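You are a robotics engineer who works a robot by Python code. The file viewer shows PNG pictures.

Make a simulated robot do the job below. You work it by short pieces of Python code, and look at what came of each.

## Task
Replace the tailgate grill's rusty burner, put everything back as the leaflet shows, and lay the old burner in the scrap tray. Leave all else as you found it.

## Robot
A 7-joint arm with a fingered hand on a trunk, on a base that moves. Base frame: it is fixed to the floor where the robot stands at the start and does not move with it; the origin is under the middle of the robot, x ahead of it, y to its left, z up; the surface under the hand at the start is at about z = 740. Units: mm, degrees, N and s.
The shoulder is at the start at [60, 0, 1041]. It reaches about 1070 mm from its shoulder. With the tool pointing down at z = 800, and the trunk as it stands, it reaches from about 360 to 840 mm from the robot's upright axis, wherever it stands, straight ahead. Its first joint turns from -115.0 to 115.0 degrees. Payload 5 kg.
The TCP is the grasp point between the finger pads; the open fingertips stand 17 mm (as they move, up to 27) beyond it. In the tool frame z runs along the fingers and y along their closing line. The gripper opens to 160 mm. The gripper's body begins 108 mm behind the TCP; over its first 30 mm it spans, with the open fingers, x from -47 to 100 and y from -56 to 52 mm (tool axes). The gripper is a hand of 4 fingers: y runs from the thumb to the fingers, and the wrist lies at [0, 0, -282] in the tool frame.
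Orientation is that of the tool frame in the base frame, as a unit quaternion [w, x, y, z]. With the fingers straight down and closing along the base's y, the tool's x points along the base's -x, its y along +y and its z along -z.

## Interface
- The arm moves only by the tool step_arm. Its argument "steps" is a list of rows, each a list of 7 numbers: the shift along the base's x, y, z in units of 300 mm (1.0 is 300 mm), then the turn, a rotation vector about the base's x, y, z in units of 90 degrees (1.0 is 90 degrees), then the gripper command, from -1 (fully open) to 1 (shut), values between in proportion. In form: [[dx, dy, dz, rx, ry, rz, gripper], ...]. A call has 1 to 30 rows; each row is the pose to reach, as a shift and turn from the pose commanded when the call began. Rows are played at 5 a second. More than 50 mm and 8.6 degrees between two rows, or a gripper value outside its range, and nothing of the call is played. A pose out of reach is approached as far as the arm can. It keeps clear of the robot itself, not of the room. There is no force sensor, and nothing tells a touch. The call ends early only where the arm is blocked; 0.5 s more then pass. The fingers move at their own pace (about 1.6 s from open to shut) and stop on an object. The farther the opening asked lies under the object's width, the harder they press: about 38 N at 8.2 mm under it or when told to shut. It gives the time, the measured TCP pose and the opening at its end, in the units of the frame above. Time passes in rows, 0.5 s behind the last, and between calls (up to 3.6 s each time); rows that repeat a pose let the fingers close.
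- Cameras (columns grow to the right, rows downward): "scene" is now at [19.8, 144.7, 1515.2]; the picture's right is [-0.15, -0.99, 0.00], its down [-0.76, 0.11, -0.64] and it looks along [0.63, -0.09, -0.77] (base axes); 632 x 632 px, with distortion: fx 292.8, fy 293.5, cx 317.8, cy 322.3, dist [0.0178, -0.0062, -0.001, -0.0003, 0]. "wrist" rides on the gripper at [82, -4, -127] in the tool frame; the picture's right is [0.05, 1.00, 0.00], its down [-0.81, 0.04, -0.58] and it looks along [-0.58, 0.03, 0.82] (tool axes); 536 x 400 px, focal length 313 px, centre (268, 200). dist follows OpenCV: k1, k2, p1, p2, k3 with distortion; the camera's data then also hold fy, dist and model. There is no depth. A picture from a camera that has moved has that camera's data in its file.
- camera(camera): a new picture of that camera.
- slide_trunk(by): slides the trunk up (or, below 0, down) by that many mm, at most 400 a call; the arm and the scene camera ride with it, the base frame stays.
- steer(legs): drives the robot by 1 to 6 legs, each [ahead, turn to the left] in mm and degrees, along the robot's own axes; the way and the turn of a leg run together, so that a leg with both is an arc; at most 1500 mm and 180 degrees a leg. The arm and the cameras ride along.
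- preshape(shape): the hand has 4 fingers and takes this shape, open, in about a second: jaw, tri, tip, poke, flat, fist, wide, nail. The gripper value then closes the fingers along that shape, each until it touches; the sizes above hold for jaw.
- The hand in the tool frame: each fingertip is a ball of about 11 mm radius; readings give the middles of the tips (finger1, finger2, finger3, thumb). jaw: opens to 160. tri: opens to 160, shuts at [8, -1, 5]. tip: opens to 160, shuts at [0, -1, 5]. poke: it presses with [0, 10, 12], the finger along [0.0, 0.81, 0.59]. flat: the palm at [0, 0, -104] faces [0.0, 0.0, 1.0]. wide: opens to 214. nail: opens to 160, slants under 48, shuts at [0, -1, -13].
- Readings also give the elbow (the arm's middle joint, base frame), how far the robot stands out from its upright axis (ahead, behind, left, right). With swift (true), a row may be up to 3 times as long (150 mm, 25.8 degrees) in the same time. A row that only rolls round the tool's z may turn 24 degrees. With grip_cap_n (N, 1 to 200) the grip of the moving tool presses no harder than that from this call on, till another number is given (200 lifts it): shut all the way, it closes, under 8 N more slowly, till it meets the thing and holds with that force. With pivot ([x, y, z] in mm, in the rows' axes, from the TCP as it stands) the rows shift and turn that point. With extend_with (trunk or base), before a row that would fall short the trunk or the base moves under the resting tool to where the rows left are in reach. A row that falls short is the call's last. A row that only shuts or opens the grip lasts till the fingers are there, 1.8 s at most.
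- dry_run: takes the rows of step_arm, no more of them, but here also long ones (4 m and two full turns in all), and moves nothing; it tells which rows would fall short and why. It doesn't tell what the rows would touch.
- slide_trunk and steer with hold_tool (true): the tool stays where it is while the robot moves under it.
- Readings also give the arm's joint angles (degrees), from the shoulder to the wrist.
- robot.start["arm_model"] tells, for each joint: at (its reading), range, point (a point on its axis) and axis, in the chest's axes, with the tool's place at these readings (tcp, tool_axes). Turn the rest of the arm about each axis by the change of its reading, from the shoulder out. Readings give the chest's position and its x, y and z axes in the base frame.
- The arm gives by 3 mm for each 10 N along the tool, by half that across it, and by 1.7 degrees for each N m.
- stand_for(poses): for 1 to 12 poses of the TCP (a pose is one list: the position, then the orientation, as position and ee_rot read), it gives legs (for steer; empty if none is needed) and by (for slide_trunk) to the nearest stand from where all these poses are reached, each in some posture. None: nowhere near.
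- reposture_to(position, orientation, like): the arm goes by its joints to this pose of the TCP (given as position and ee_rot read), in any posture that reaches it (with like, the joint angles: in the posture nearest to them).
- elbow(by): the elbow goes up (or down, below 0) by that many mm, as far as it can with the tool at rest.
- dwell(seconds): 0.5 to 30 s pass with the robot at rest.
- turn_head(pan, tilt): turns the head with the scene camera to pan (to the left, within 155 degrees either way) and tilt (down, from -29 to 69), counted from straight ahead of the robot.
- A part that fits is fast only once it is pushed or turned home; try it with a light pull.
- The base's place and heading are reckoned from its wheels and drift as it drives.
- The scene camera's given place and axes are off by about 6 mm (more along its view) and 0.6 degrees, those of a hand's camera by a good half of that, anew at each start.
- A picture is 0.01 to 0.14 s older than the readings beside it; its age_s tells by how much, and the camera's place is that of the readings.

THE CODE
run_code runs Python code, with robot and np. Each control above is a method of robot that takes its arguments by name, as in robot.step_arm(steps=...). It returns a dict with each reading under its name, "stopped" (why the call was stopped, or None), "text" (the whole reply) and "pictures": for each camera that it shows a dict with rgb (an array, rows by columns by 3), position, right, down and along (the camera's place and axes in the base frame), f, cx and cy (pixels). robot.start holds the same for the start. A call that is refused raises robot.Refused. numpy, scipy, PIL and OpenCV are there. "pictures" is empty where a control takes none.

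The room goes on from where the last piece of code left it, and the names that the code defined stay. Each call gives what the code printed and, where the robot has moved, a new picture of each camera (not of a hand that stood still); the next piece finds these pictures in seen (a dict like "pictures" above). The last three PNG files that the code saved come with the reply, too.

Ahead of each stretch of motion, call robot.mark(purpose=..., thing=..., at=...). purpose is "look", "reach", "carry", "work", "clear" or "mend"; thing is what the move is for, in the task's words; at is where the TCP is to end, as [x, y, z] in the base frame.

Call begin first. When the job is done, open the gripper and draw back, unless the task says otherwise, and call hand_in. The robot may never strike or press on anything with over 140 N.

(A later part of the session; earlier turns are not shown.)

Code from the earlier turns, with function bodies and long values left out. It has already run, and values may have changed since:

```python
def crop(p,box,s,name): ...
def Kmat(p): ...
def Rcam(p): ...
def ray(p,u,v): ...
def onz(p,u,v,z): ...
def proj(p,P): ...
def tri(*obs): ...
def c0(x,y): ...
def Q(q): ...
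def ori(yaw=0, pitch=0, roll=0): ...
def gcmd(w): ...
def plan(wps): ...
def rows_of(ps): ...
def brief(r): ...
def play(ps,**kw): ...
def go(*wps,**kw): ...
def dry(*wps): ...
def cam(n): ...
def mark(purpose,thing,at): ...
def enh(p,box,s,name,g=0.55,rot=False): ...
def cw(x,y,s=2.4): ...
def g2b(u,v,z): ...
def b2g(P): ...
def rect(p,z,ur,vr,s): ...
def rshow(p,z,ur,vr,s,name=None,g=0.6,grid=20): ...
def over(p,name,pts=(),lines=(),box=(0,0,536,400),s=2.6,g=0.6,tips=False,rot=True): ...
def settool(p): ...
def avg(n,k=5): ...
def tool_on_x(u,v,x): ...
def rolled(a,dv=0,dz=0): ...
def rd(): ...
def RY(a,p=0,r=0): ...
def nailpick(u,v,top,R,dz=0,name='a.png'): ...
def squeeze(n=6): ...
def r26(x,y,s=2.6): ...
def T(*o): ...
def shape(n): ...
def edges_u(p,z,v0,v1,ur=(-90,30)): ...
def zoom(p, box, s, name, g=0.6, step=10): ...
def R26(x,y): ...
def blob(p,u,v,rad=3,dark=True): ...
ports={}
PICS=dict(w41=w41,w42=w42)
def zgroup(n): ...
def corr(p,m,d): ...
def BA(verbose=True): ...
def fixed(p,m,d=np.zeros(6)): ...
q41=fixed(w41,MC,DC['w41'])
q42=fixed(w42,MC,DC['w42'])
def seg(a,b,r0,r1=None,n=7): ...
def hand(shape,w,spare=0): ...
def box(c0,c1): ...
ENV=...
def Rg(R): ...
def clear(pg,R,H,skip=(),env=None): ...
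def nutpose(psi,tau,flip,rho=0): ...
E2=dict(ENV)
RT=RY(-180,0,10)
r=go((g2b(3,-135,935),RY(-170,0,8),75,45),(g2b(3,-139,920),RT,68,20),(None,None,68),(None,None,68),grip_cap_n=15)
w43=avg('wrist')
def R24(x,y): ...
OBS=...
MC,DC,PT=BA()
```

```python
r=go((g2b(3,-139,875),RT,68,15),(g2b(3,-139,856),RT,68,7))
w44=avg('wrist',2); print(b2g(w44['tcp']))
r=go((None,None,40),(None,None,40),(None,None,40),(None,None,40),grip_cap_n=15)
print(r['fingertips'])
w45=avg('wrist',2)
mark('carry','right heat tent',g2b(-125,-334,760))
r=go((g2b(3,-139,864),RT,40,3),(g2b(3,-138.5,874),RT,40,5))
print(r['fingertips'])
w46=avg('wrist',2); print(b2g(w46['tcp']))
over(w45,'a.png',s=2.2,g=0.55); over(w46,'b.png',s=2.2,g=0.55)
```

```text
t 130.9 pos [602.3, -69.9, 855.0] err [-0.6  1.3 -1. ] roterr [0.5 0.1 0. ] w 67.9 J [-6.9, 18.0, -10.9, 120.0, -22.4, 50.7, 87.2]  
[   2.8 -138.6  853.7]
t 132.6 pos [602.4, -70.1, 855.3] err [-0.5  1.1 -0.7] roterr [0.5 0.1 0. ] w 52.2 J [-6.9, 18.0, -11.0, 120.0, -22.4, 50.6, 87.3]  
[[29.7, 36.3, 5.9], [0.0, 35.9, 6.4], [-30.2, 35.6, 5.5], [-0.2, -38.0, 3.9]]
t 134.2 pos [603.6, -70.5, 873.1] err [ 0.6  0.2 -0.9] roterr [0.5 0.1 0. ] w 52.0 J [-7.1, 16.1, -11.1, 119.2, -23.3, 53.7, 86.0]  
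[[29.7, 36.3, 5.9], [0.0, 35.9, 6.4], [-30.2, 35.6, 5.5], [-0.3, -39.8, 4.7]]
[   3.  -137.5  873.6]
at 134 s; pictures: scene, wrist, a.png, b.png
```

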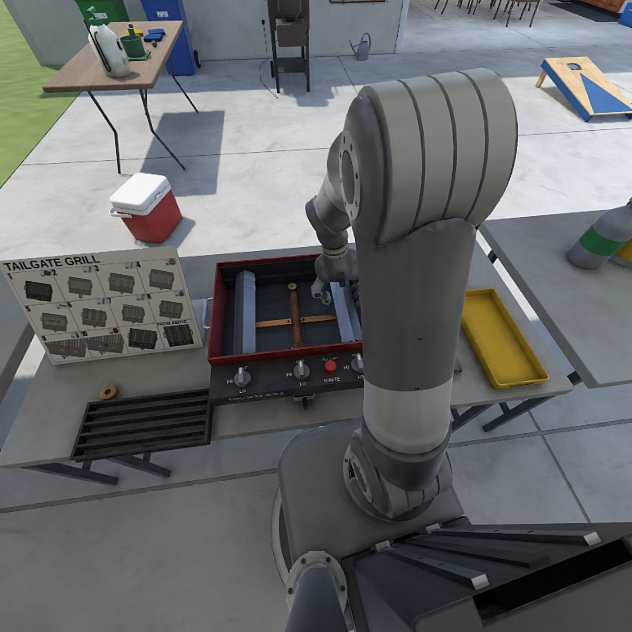

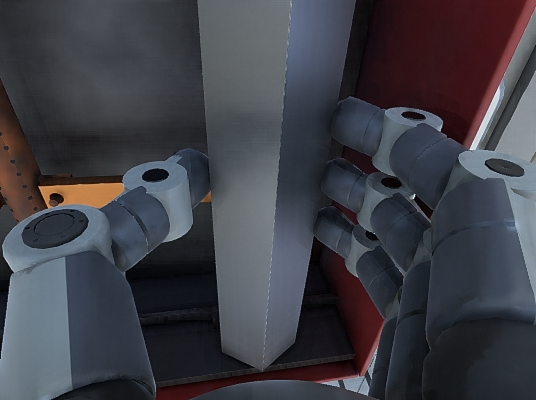

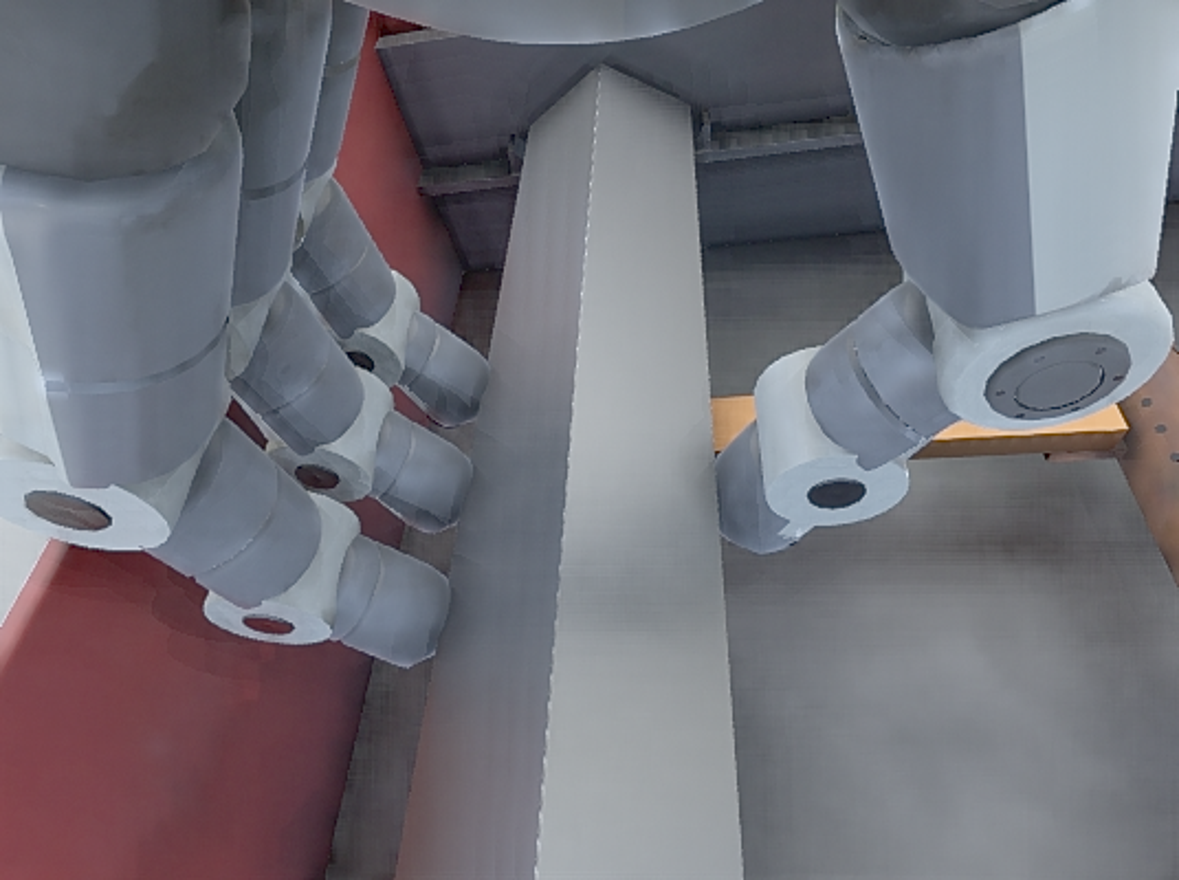

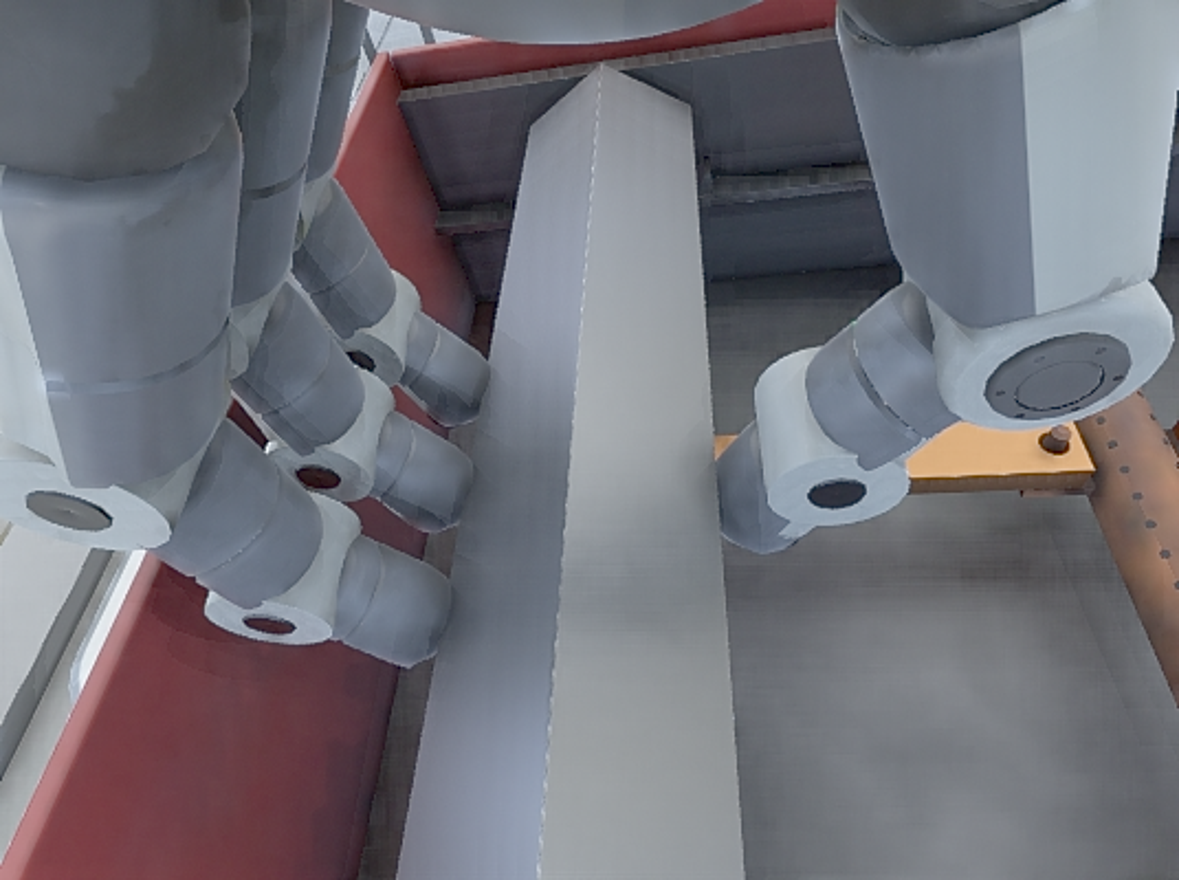

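```python
RT0=RY(-180,0,0.5)
dry((g2b(-115,-334,935),RT0),(g2b(-115,-334,760),RT0))
r=go((g2b(3,-138.5,904),RT,40,6),(g2b(2,-142,935),RT,40,16),(g2b(-20,-185,945),RY(-180,0,7),40,30),(g2b(-105,-320,935),RT0,40,42),(g2b(-115,-334,880),RT0,40,40),(g2b(-115,-334,778),RT0,40,36),(g2b(-115,-334,758),RT0,40,6))
print(r['fingertips'])
w47=avg('wrist',2); print(b2g(w47['tcp']))
mark('clear','right heat tent',g2b(-115,-334,830))
r=go((g2b(-115,-334,759.5),RT0,60),(None,None,68),(None,None,68),(g2b(-115,-334,790),RT0,68,16),(g2b(-115,-334,850),RT0,70,40))
w48=avg('wrist',2); print(b2g(w48['tcp']))
over(w47,'a.png',s=2.2,g=0.7); rshow(w48,752,(-290,-30),(-480,-220),4,'b.png',grid=10)
```

```text
every row is in reach
fingertips at the last pose, as now bent (base frame): [[486.0, -287.0, 754.0], [456.0, -283.0, 754.0], [426.0, -279.0, 754.0], [466.0, -209.0, 756.0]]
t 138.9 pos [459.5, -245.9, 758.4] err [-1.   3.2  0.4] roterr [ 0.2 -0.  -0.1] w 52.0 J [21.2, 24.1, -19.5, 132.6, 10.6, 29.3, 34.7]  
[[29.7, 36.3, 5.9], [0.0, 35.9, 6.4], [-30.2, 35.6, 5.5], [-0.3, -39.8, 4.7]]
[-114.6 -331.8  758.2]
t 141.5 pos [459.2, -248.1, 849.0] err [-1.3  1.  -1. ] roterr [ 0.  -0.4 -0.1] w 69.0 J [14.8, 11.7, -26.4, 130.9, -3.6, 44.6, 39.1]  
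[-115.7 -333.6  847.8]
at 141 s; pictures: scene, wrist, a.png, b.png
```

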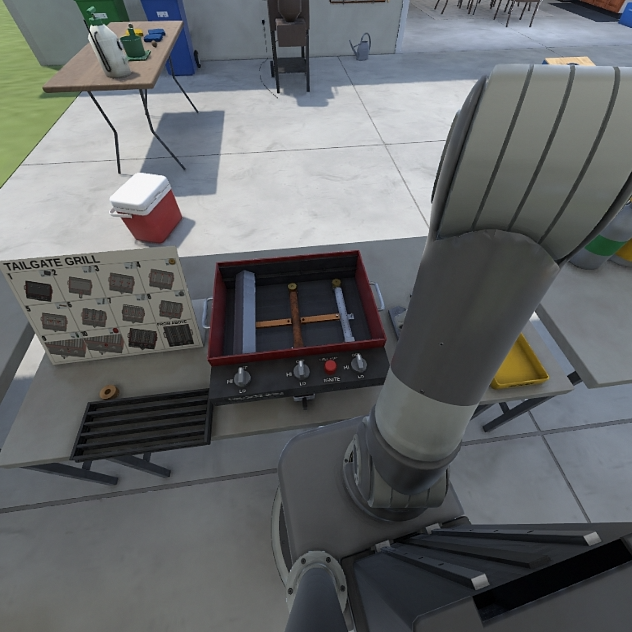

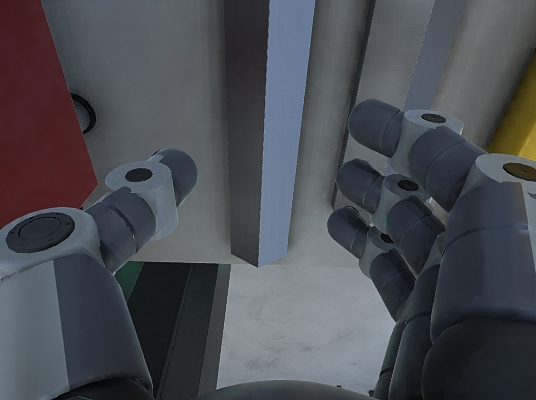

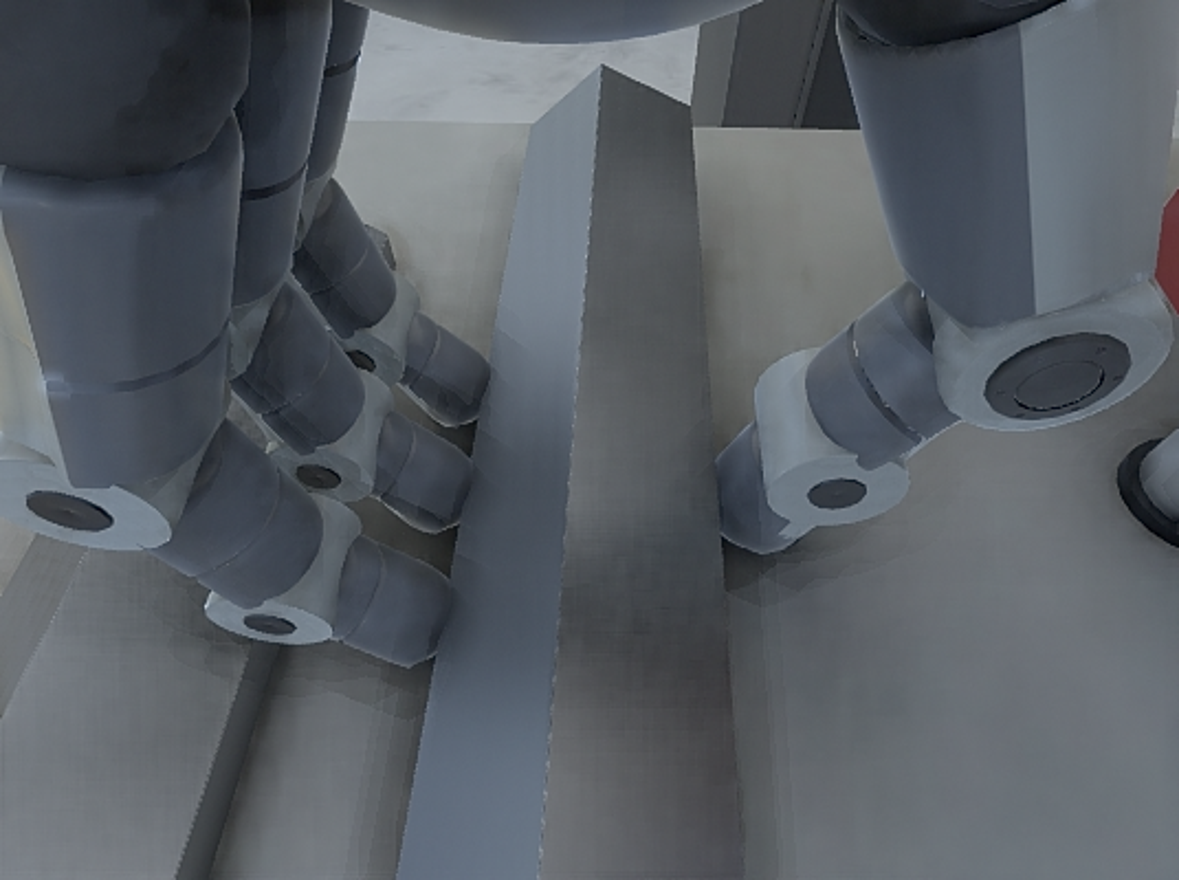

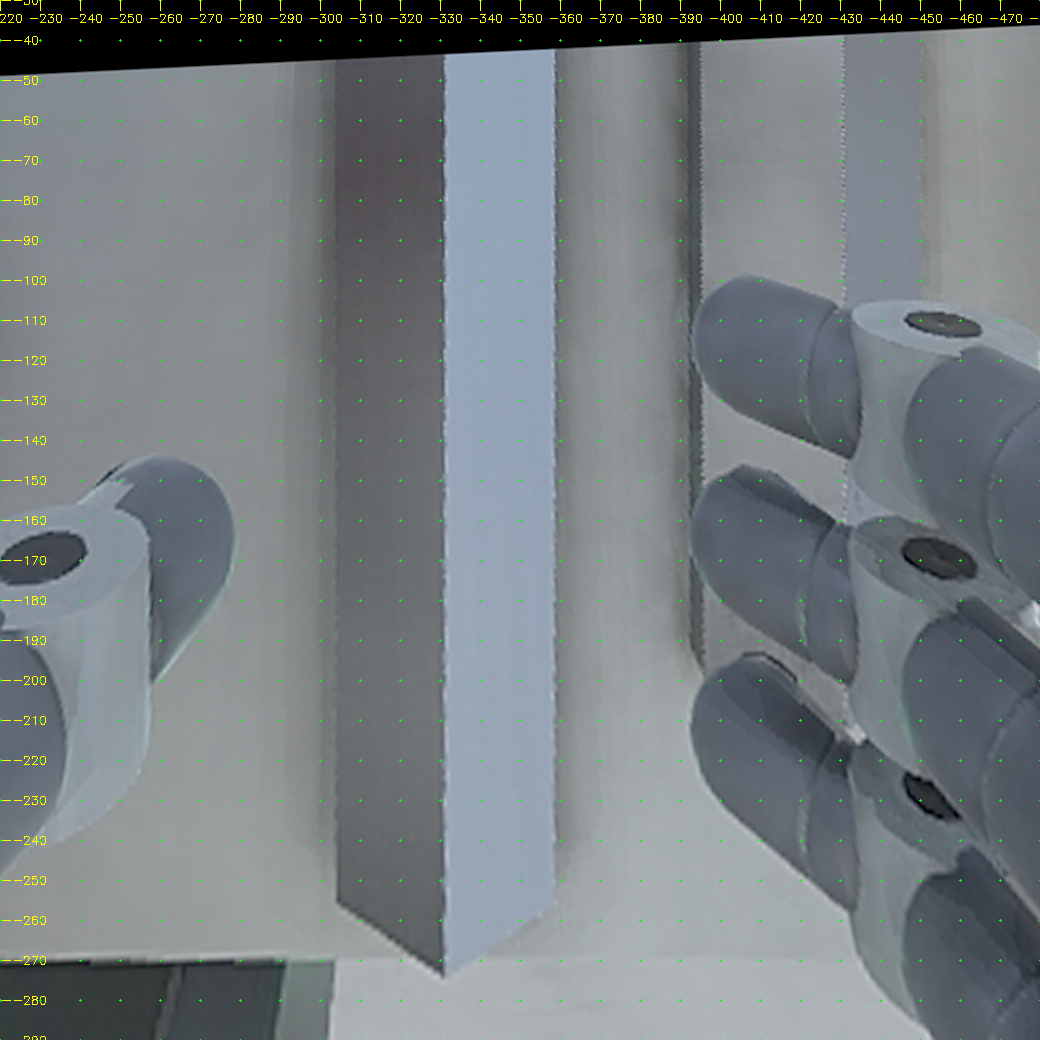

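```python
RL=RY(0,0,10)
mark('reach','left heat tent',g2b(3,137,856))
r=go((g2b(-105,-320,935),RY(-165),68,45),(g2b(-60,-180,960),RY(-115),68,45),(g2b(-10,60,955),RY(-30,0,5),68,45),(g2b(3,136.5,920),RL,68,30))
print(r['fingertips'])
w49=avg('wrist'); print(b2g(w49['tcp']))
rshow(fixed(w49,MC),855.5,(-70,170),(50,230),5,'b.png',grid=10)
```

```text
t 146.7 pos [640.5, 202.7, 920.3] err [1.6 0.7 0.3] roterr [-0.3  0.3  0.2] w 67.8 J [-9.1, 18.4, 10.7, 107.5, -8.7, 59.0, -83.7]  
[[30.1, 45.4, 6.1], [-0.1, 44.7, 5.8], [-30.2, 45.3, 6.1], [-0.1, -47.6, 3.6]]
[  4.8 136.8 920.1]
at 147 s; pictures: scene, wrist, b.png
```

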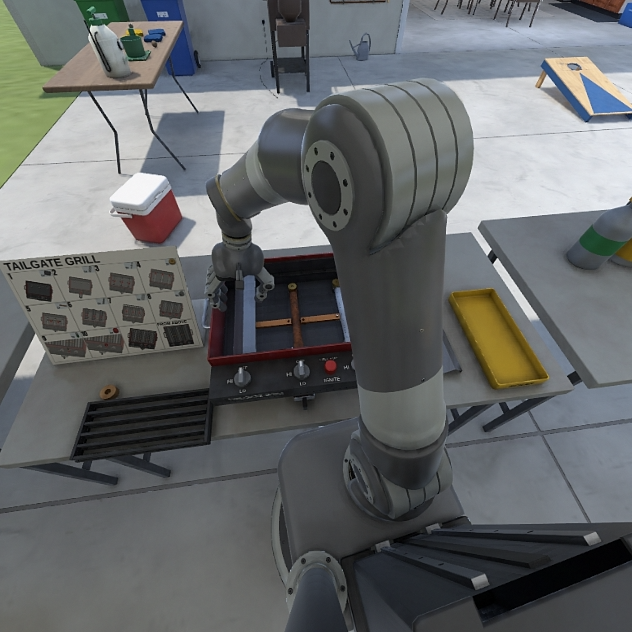

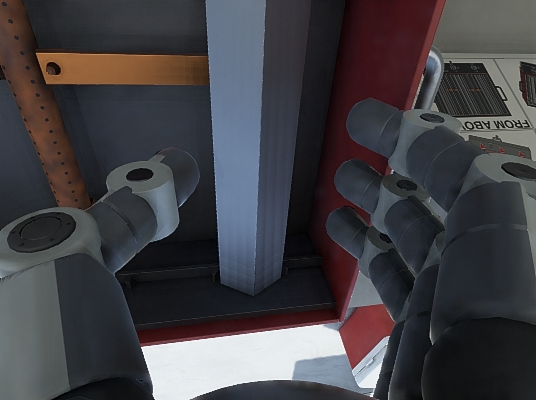

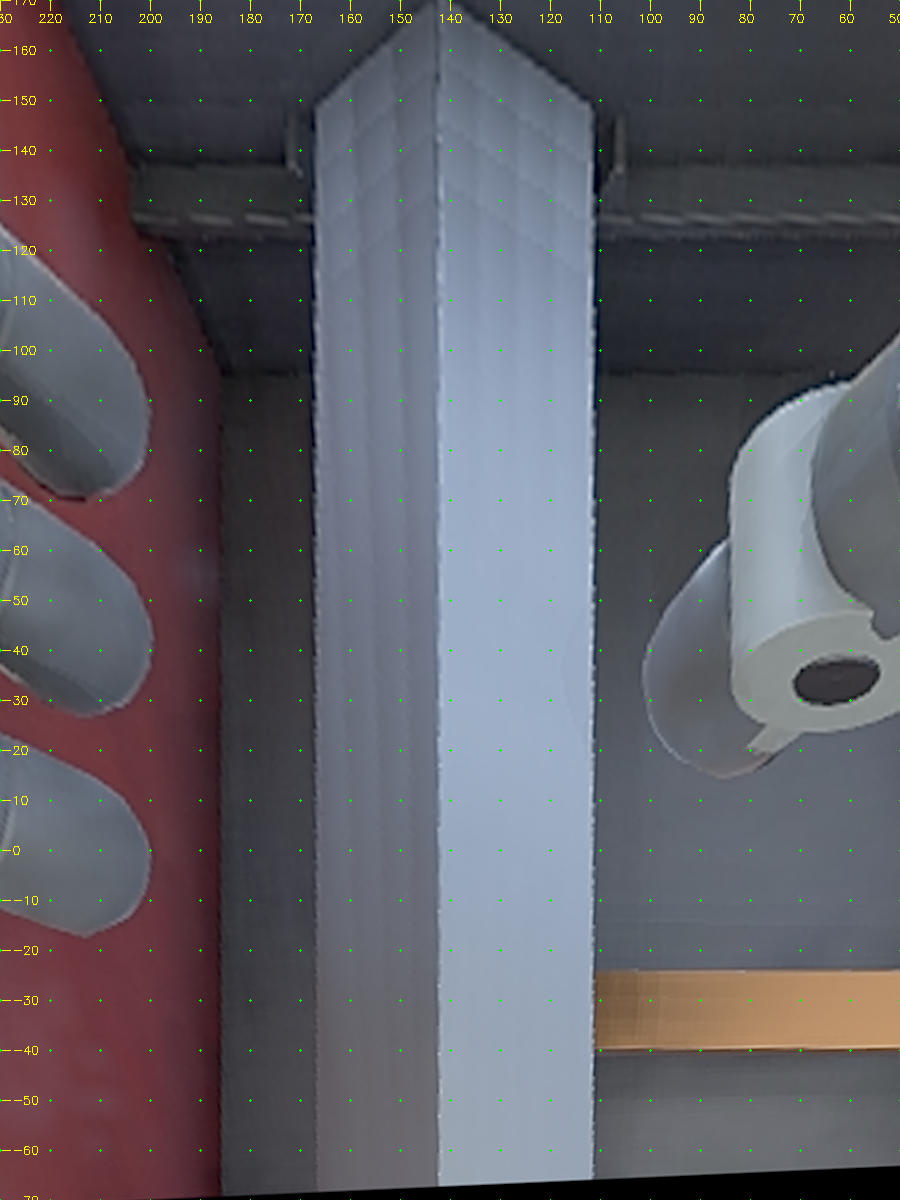

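```python
r=go((g2b(2.5,136.7,875),RL,68,15),(g2b(2.5,136.7,855.5),RL,68,7))
w50=avg('wrist',2); print(b2g(w50['tcp']))
r=go((None,None,40),(None,None,40),(None,None,40),(None,None,40),grip_cap_n=15)
print(r['fingertips'])
w51=avg('wrist',2)
mark('carry','left heat tent',g2b(185,-480,760))
r=go((g2b(2.5,136.7,864),RL,40,3),(g2b(2.5,136.7,874),RL,40,5))
print(r['fingertips'])
w52=avg('wrist',2); print(b2g(w52['tcp']))
dry((g2b(0,0,950),RY(-20)),(g2b(185,-480,900),RY(-90)),(g2b(185,-480,758),RY(-90)))
```

```text
t 148.4 pos [639.0, 205.1, 855.7] err [0.6 2.9 0.2] roterr [-0.1  0.4  0.1] w 67.8 J [-9.2, 23.9, 10.9, 110.9, -5.9, 48.6, -81.2]  
[  1.7 138.5 853.9]
t 149.9 pos [638.9, 205.2, 855.7] err [0.5 3.  0.2] roterr [-0.2  0.3  0. ] w 52.2 J [-9.3, 23.8, 10.9, 110.9, -5.9, 48.6, -81.1]  
[[29.8, 37.3, 5.9], [-0.7, 35.9, 5.7], [-30.6, 37.7, 6.0], [0.1, -37.3, 3.9]]
t 151.3 pos [640.0, 204.2, 872.6] err [ 1.6  2.  -1.4] roterr [-0.2  0.3  0. ] w 52.0 J [-9.0, 22.2, 11.0, 110.2, -6.6, 51.3, -81.7]  
[[30.2, 36.1, 5.6], [-0.7, 35.9, 5.7], [-29.8, 36.2, 5.2], [0.3, -39.2, 4.4]]
[  2.8 138.7 874. ]
every row is in reach
fingertips at the last pose, as now bent (base frame): [[779.0, -406.0, 752.0], [775.0, -436.0, 752.0], [771.0, -465.0, 752.0], [700.0, -426.0, 754.0]]
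at 151 s; pictures: scene, wrist
```

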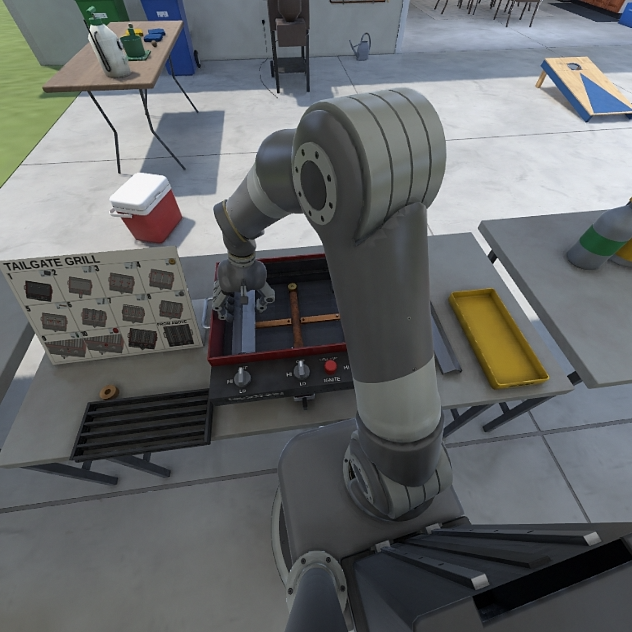

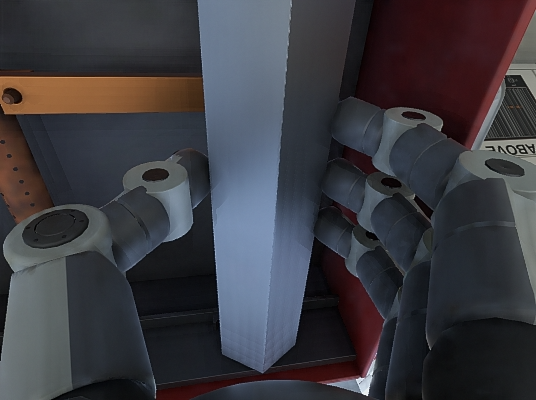

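```python
RL0=RY(-90,0,0.5)
r=go((g2b(2.5,136.5,904),RL,40,6),(g2b(3,130,935),RL,40,16),(g2b(15,80,948),RY(-8,0,7),40,32),(g2b(130,-330,945),RY(-75,0,1),40,46),(g2b(180,-465,880),RL0,40,44),(g2b(185,-480,778),RL0,40,36),(g2b(185,-480,758),RL0,40,6))
print(r['fingertips'])
w53=avg('wrist',2); print(b2g(w53['tcp']))
mark('clear','left heat tent',g2b(185,-480,830))
r=go((g2b(185,-480,759.5),RL0,60),(None,None,68),(None,None,68),(g2b(185,-480,790),RL0,68,16),(g2b(180,-470,850),RL0,70,40))
w54=avg('wrist',2); print(b2g(w54['tcp']))
rshow(fixed(w54,MC),751,(70,300),(-660,-400),4,'b.png',grid=10)
```

```text
t 157.7 pos [739.3, -429.8, 761.6] err [ 0.4  3.2 -1.4] roterr [-0.2  0.1 -0.2] w 51.8 J [28.9, 61.2, -15.8, 58.6, -4.3, 72.5, -56.8]  
t 158.2 pos [739.6, -430.9, 758.6] err [0.7 2.1 0.6] roterr [-0.3  0.2 -0.2] w 51.8 J [29.0, 61.6, -15.8, 58.4, -4.2, 72.3, -56.7]  
[[30.2, 36.1, 5.6], [-0.7, 35.9, 5.7], [-29.8, 36.2, 5.2], [0.3, -39.2, 4.4]]
[ 186.4 -478.8  759.1]
t 160.8 pos [736.3, -419.2, 850.0] err [1.1 3.3 0. ] roterr [ 0.3  0.2 -0. ] w 69.4 J [27.9, 53.9, -16.7, 59.2, -8.4, 81.2, -59.0]  
[ 180.8 -468.4  850.7]
at 161 s; pictures: scene, wrist, b.png
```

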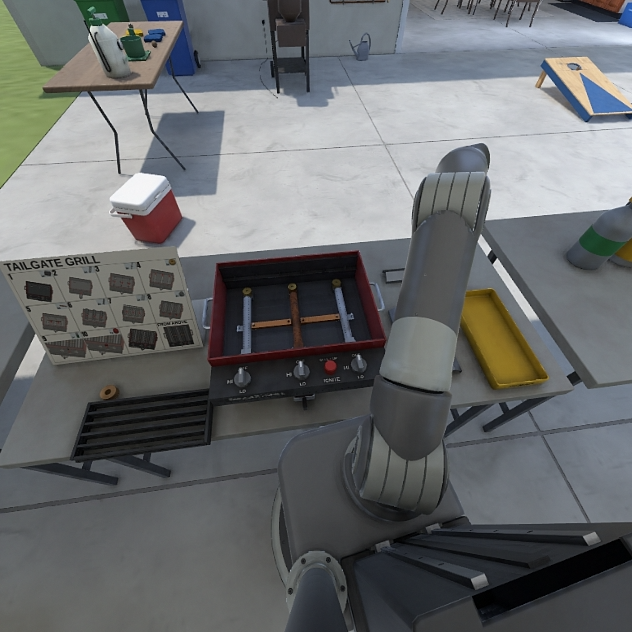

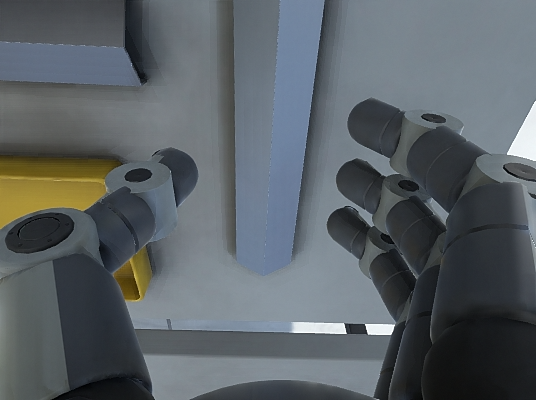

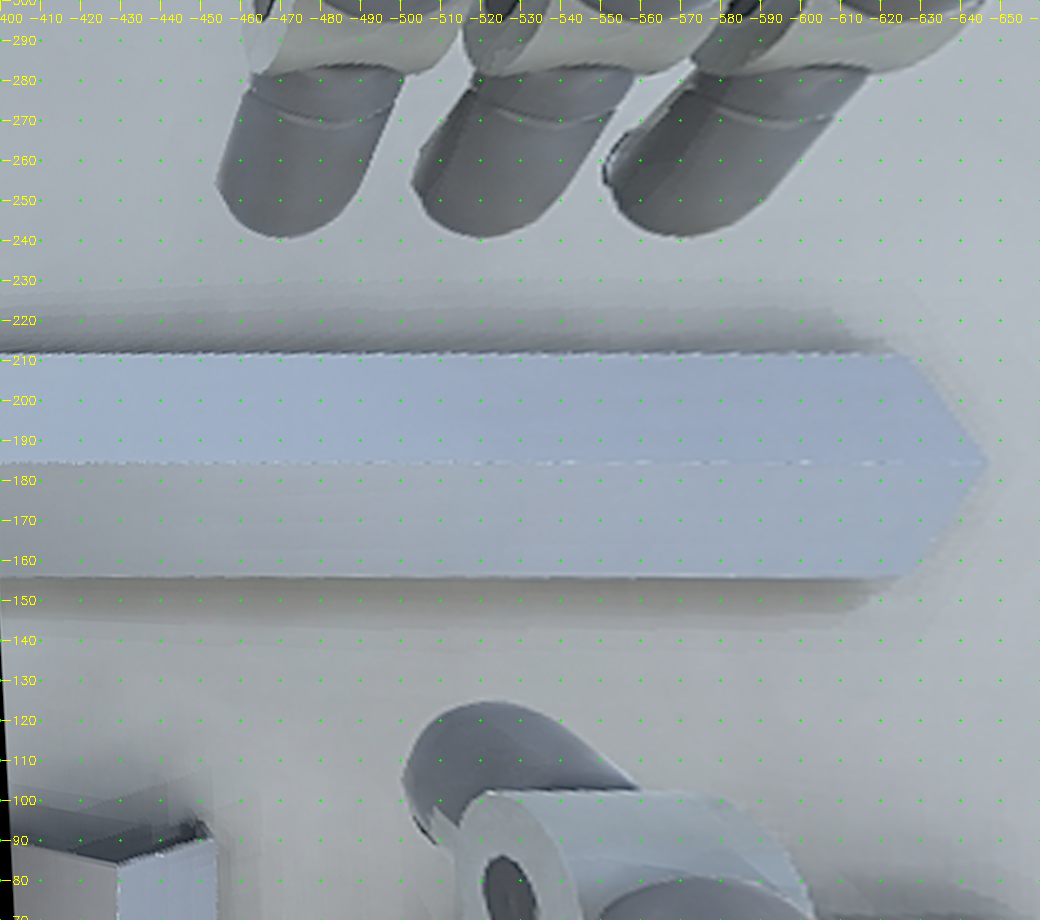

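```python
RC=RY(-90)
mark('reach','right crossover',g2b(-26.5,-70,828))
r=go((g2b(150,-400,930),RC,120,45))
shape('nail')
r=go((g2b(20,-130,950),RC,60,46),(g2b(-25.5,-71,915),RC,34,40),(g2b(-25.5,-71,900),RC,32,15))
w55=avg('wrist'); print(b2g(w55['tcp']))
r=go((g2b(-25.5,-71,843),RC,32,20))
print(r['fingertips'])
w56=avg('wrist'); print(b2g(w56['tcp']))
zoom(w55,(100,0,536,260),3.2,'a.png',step=20); zoom(w56,(170,0,370,280),5,'b.png')
```

```text
t 162.0 pos [714.5, -348.5, 929.5] err [-0.1  0.6 -0.5] roterr [ 0.1 -0.1 -0.1] w 114.0 J [20.2, 40.1, -19.7, 72.7, -9.9, 82.3, -56.5]  
t 162.9 pos [712.3, -347.9, 929.6] err [-2.3  1.2 -0.4] roterr [ 0.3  0.2 -0. ] w 159.9 J [20.1, 40.2, -19.8, 72.5, -10.2, 82.7, -56.5]  
t 165.6 pos [582.7, -0.1, 901.6] err [-0.9 -0.1  1.6] roterr [ 0.3  0.2 -0. ] w 29.2 J [-12.1, 10.1, -13.1, 122.1, -11.7, 56.4, -10.5]  
[-25.5 -71.6 901. ]
t 166.7 pos [582.9, 0.4, 841.9] err [-0.7  0.4 -1.1] roterr [ 0.3  0.3 -0. ] w 31.8 J [-11.0, 16.2, -12.2, 124.7, -6.4, 46.3, -9.5]  
[[30.1, 122.7, -13.3], [-0.3, 26.3, -10.8], [-30.4, 124.9, -14.9], [0.3, -28.5, -13.5]]
[-24.2 -71.7 842.9]
at 167 s; pictures: scene, wrist, a.png, b.png
```

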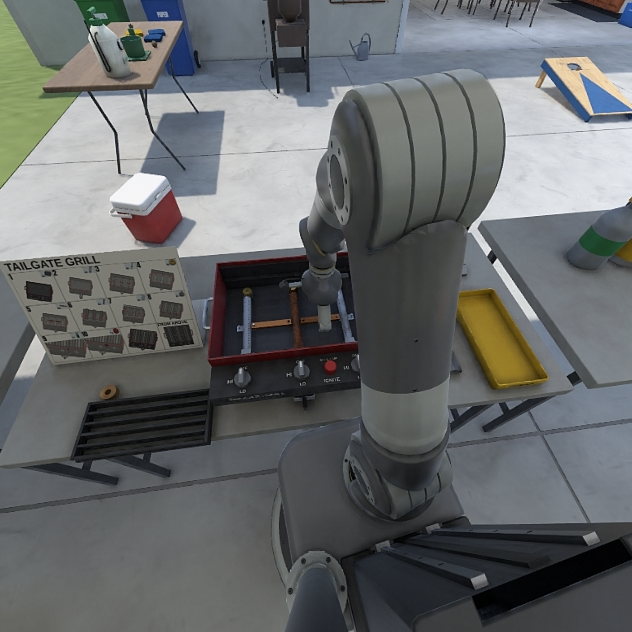

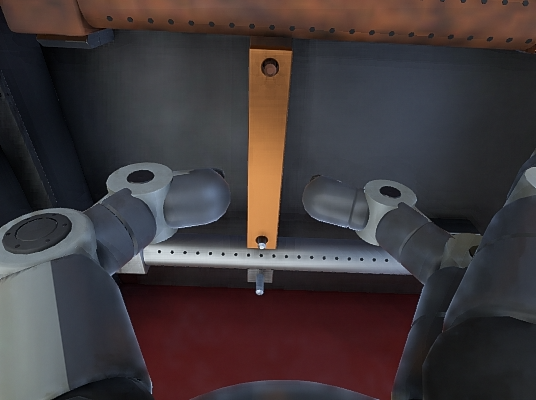

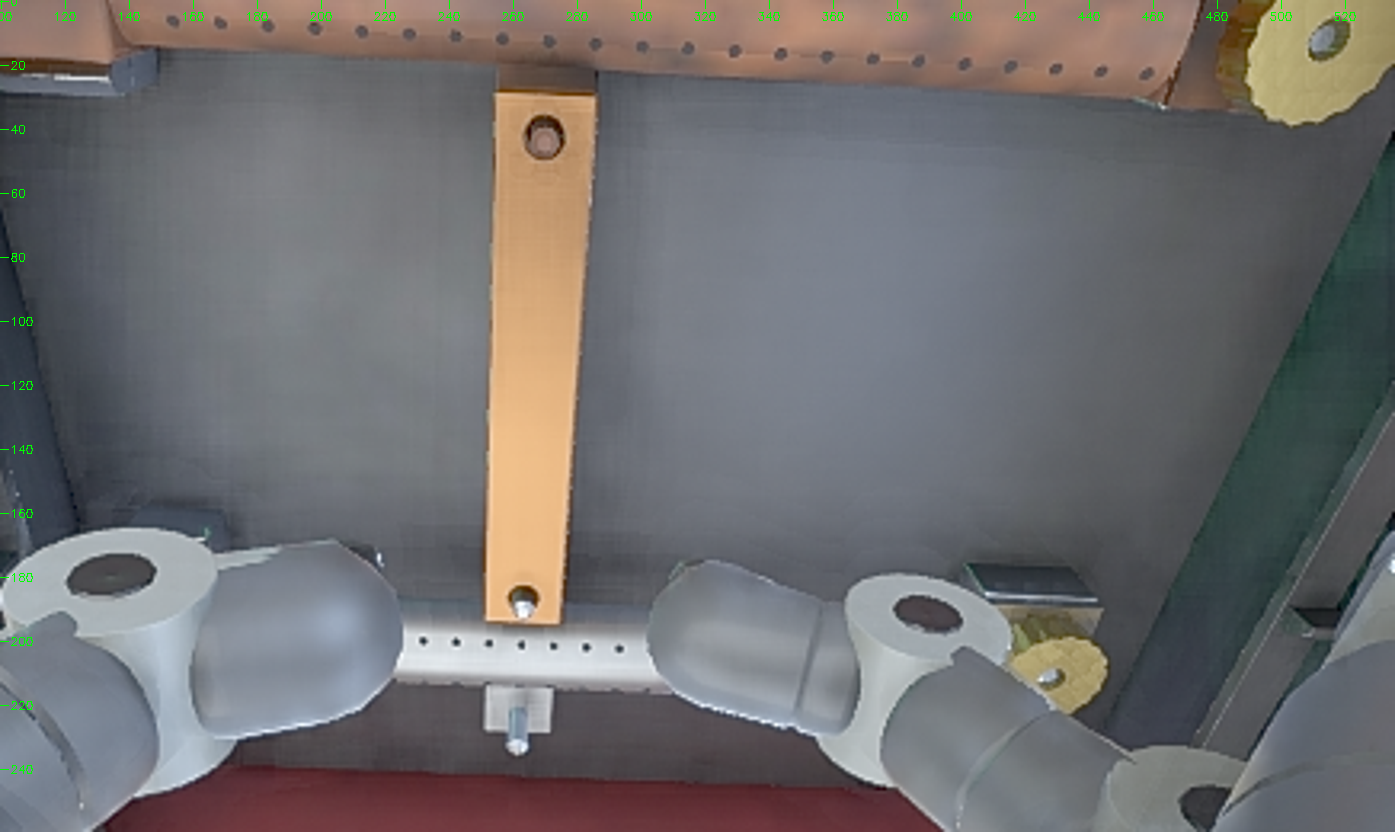

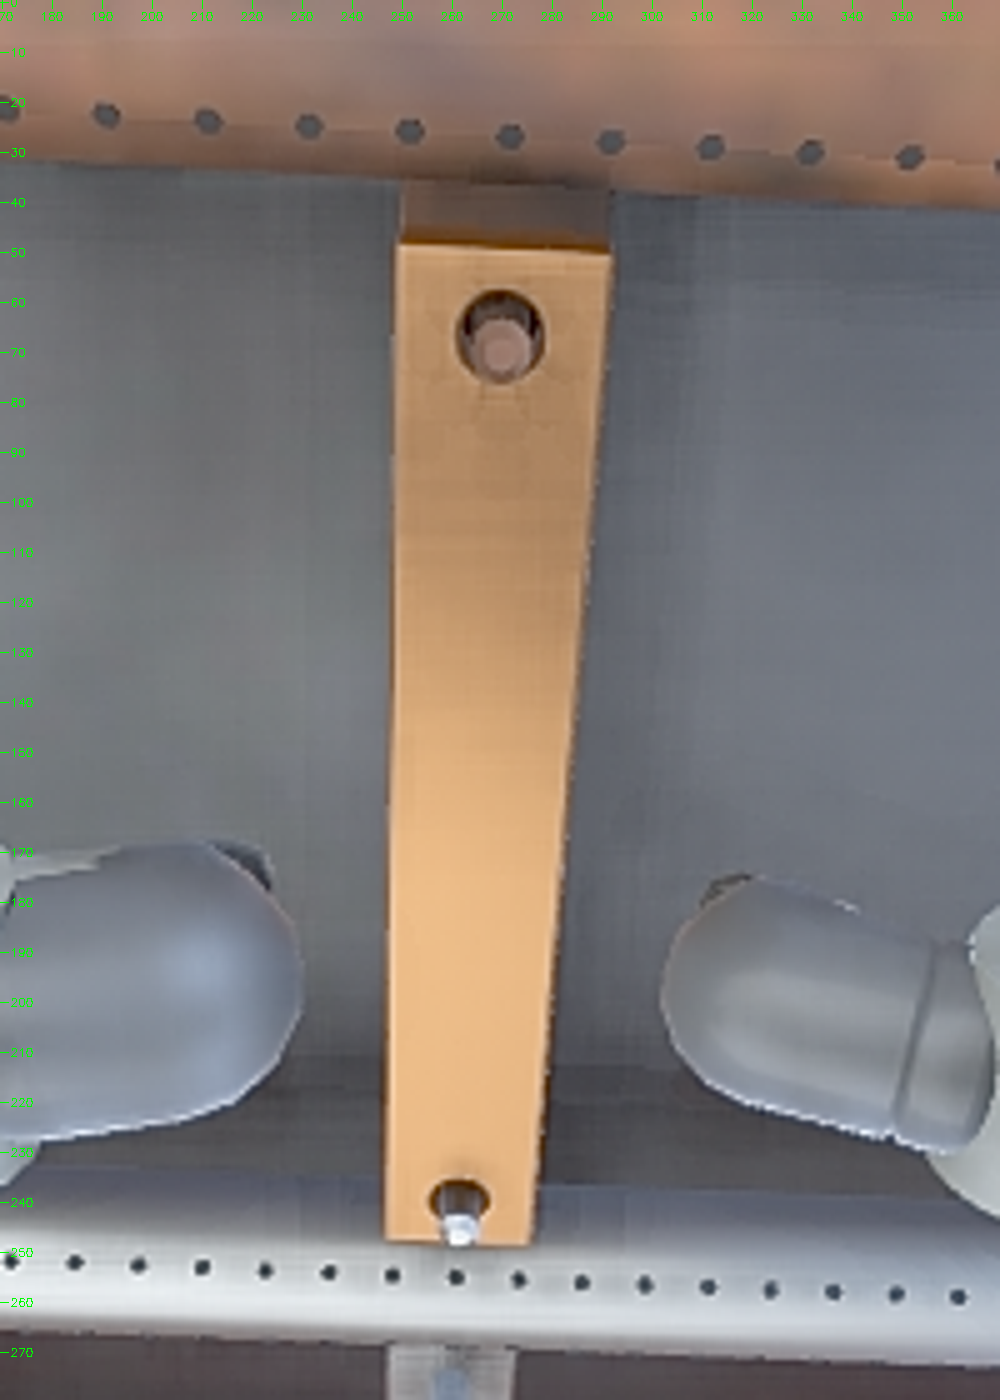

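```python
PICS['w55']=w55; PICS['w56']=w56; PICS['w49']=w49
def Z(x,y,box,s): return (box[0]+(x+0.5)/s-0.5,box[1]+(y+0.5)/s-0.5)
A=lambda x,y:Z(x,y,(100,0),3.2); B=lambda x,y:Z(x,y,(170,0),5)
OBS+=[('w55','holeR',*A(544,137),0.5),('w55','cR2',*A(496,92),0.5),('w55','cR1',*A(597,94),0.5),('w55','holeRo',*A(523.5,599.5),0.5),('w55','cR3',*A(485,621),0.5),('w55','cR4',*A(560,624),0.5),('w55','nut',*A(1329,40),0.6),('w55','pinR',*A(544,142),0.6),('w55','pinRo',*A(523,611),0.6),
 ('w56','holeR',*B(501,335),0.5),('w56','cR2',*B(397,243),0.5),('w56','cR1',*B(612,254),0.5),('w56','holeRo',*B(460,1200),0.5),('w56','cR3',*B(386,1239),0.5),('w56','cR4',*B(531,1246),0.5),('w56','pinR',*B(501,351),0.6),('w56','pinRo',*B(459.5,1235),0.6)]
def addports(name,rad=3,tol=3.0,keys=None):
    p=fixed(PICS[name],MC); n=0
    for k,P in PT.items():
        if not k.startswith('port') or (keys and not keys(k)): continue
        q=proj(p,g2b(*P))[0]
        if 6<q[0]<530 and 5<q[1]<395:
            b=blob(PICS[name],*q,rad)
            if b and np.hypot(b[0]-q[0],b[1]-q[1])<tol: OBS.append((name,k,*b,0.5)); n+=1
    print(name,n)
addports('w55',3,3,lambda k:k[4]=='R'); addports('w56',4,4,lambda k:k[4]=='R')
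MC,DC,PT=BA()
q56=fixed(w56,MC,DC['w56']); q43=fixed(w43,MC,DC['w43'])
c=g2b(*PT['cL1']); 
for t in (6,7,8,9): print(t,proj(q43,c-[0,0,t]))
```

```text
w55 13
w56 17
mount [np.float64(-0.8), np.float64(0.59), np.float64(-0.63), np.float64(0.07), np.float64(-0.2), np.float64(0.12)] sd [np.float64(1.0), np.float64(0.81), np.float64(2.43), np.float64(0.18), np.float64(0.18), np.float64(0.27)] cost 57.3 150
w41 [np.float64(-0.23), np.float64(0.34), np.float64(0.14), np.float64(0.01), np.float64(0.01), np.float64(0.1)]
w42 [np.float64(-0.01), np.float64(0.03), np.float64(-0.3), np.float64(0.02), np.float64(0.03), np.float64(-0.06)]
w43 [np.float64(0.27), np.float64(0.27), np.float64(0.17), np.float64(0.03), np.float64(0.0), np.float64(-0.02)]
w55 [np.float64(0.54), np.float64(-0.65), np.float64(-0.22), np.float64(-0.01), np.float64(-0.02), np.float64(0.01)]
w56 [np.float64(-0.57), np.float64(-0.03), np.float64(0.2), np.float64(-0.03), np.float64(-0.01), np.float64(-0.05)]
cL1 [-18.   13.7 831.9] 0.7 3.1
cL2 [-35.5  13.5 831.9] 0.6 3.1
cR1 [-18.  -14.2 831.9] 0.5 3.1
cR2 [-35.5 -14.4 831.9] 0.5 3.1
cR3 [ -35.5 -125.2  831.9] 0.6 3.1
cR4 [ -17.8 -125.3  831.9] 0.6 3.1
holeL [-26.7  20.7 831.9] 0.7 3.1
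holeR [-26.8 -21.2 831.9] 0.5 3.1
holeRo [ -26.7 -118.5  831.9] 0.5 3.1
nut [110.5  -0.6 822.4] 2.2 3.9
pinR [-26.7 -21.  837.3] 0.5 3.1
pinRo [ -26.6 -117.4  838.8] 0.6 3.9
portL10 [ -2.9   6.1 830.5] 0.6 3.1
portL18 [-66.3   6.1 830.5] 0.6 3.1
portR0 [ 76.5  -6.7 830.5] 1.1 3.1
portR10 [ -3.1  -7.1 830.5] 0.6 3.1
portR18 [-66.3  -6.6 830.5] 0.6 3.1
6 [[ 25.7 147. ]]
7 [[ 26.3 146.3]]
8 [[ 27.  145.7]]
9 [[ 27.6 145. ]]
at 167 s; pictures: none, as the robot has not moved
```

```python
r=go((g2b(-26,-69.5,828.3),RC,28,5),(None,None,28))
w57=avg('wrist',2); print(b2g(w57['tcp']))
r=go(*[(None,None,0)]*5,grip_cap_n=10); print(r['fingertips'])
w58=avg('wrist',3); print(b2g(w58['tcp']))
mark('carry','right crossover',g2b(-239,450,772))
r=go((g2b(-26,-69.5,838),RC,0,2.5),(g2b(-26,-69.5,850),RC,0,4))
print(r['fingertips'])
w59=avg('wrist',3); print(b2g(w59['tcp']))
zoom(w58,(170,0,370,280),4,'a.png'); zoom(w59,(170,0,370,280),4,'b.png')
```

```text
t 167.9 pos [583.4, 3.4, 827.7] err [ 0.1  1.9 -0.6] roterr [ 0.3  0.2 -0. ] w 26.7 J [-11.0, 17.8, -11.8, 125.3, -5.1, 43.6, -8.9]  
[-25.9 -68.  827.8]
t 170.2 pos [583.4, 3.3, 827.1] err [ 0.1  1.8 -1.2] roterr [ 0.3  0.2 -0. ] w 8.4 J [-11.0, 17.8, -11.8, 125.3, -5.1, 43.7, -9.0]  
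[[30.2, 103.7, 1.8], [-0.5, 14.0, -11.7], [-30.1, 101.8, 0.2], [-0.3, -19.6, -12.8]]
[-25.7 -68.9 827.5]
t 171.9 pos [582.0, 4.5, 849.8] err [-1.3  3.  -0.2] roterr [ 0.2  0.1 -0. ] w 8.1 J [-11.4, 15.4, -12.1, 124.6, -7.1, 47.2, -9.1]  
[[30.2, 103.7, 1.8], [-0.5, 14.0, -11.7], [-29.7, 94.9, 5.0], [-0.3, -19.6, -12.8]]
[-25.9 -67.2 849.3]
at 172 s; pictures: scene, wrist, a.png, b.png
```

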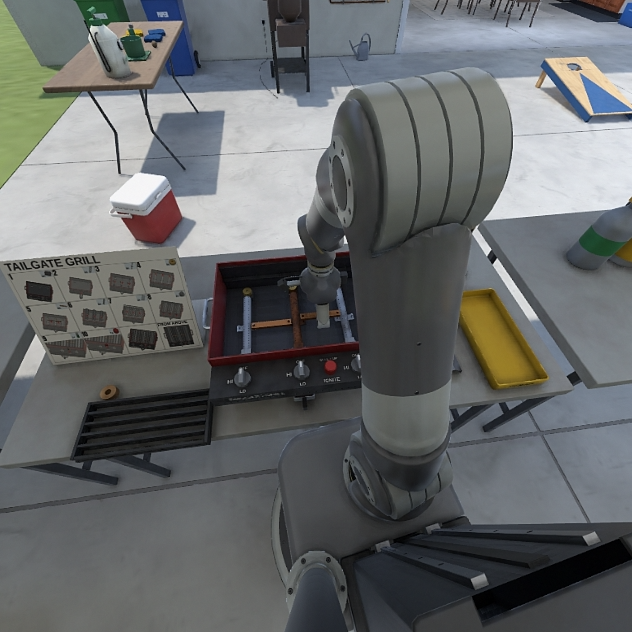

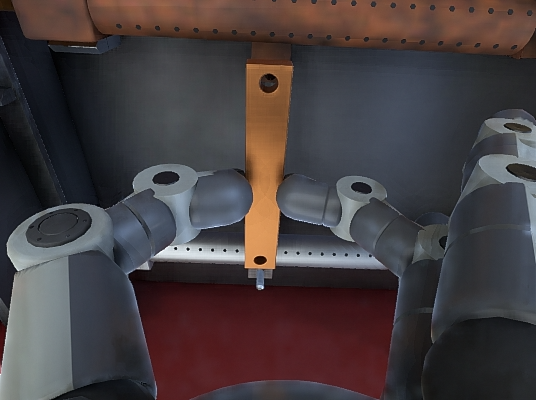

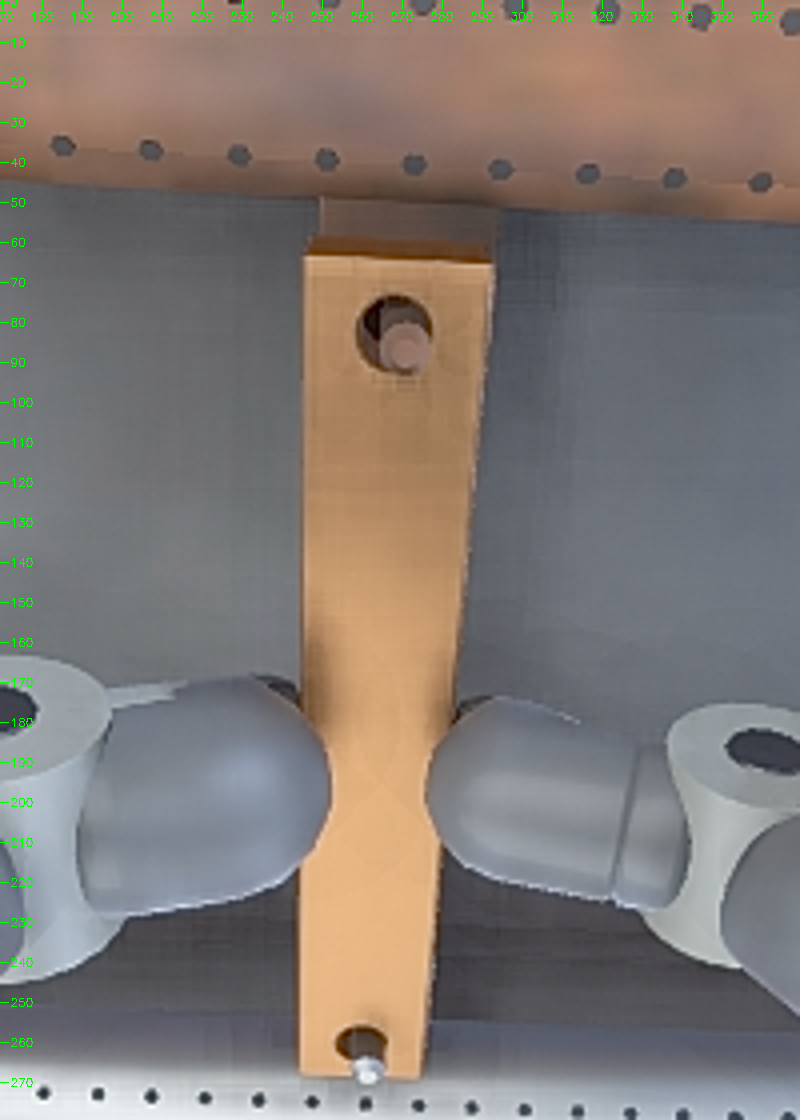

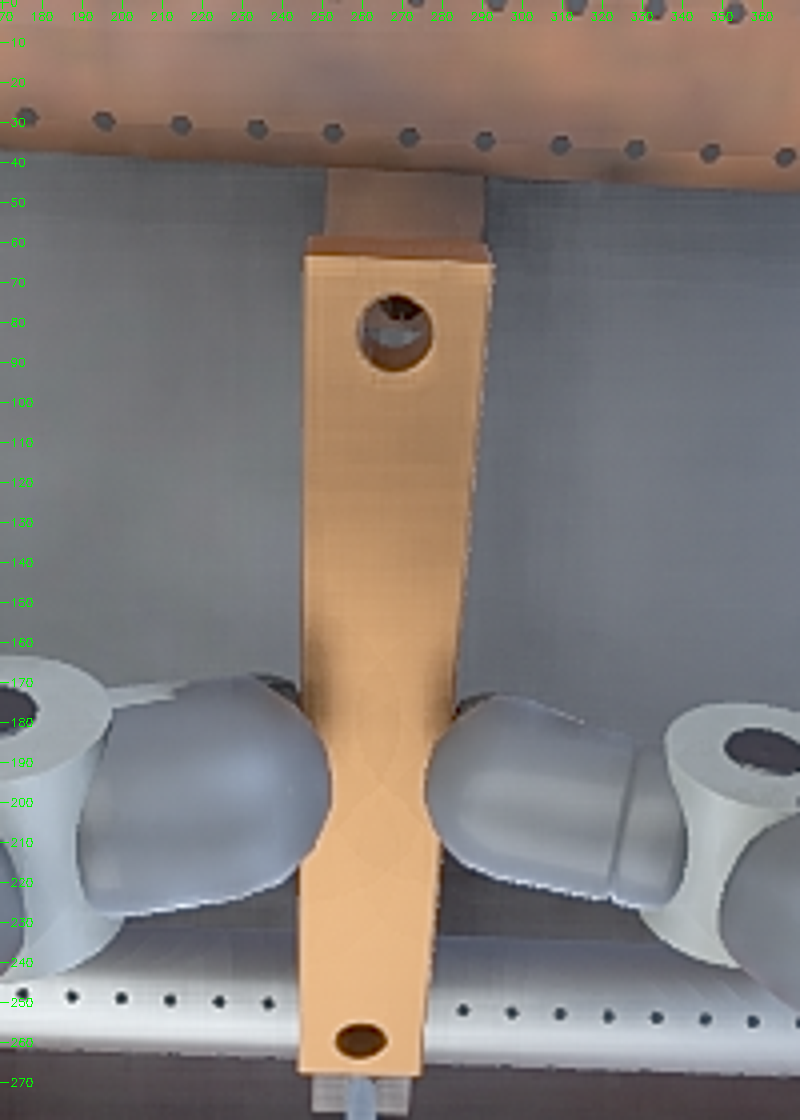

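```python
r=go((g2b(-28,-65,900),RC,0,25),(g2b(-45,-20,945),RY(-82),0,40),(g2b(-190,300,945),RY(-30),0,46),(g2b(-239,490,870),RY(0),0,46),(g2b(-239,498,785),RY(0),0,32),(g2b(-239,498,771),RY(0),0,4))
print(r['fingertips'])
w60=avg('wrist',2); print(b2g(w60['tcp']))
rshow(fixed(w60,MC),775,(-320,-130),(420,580),6,'a.png',grid=10)
```

```text
t 177.1 pos [447.3, 593.3, 775.3] err [1.2 1.3 4.3] roterr [ 0.   0.2 -0.2] w 8.4 J [-54.4, 51.1, 15.9, 76.7, -32.4, 63.7, -26.1]  
[[30.2, 103.7, 1.8], [-0.5, 14.0, -11.7], [-29.7, 94.9, 5.0], [-0.3, -19.6, -12.8]]
[-239.   499.2  774.2]
at 177 s; pictures: scene, wrist, a.png
```

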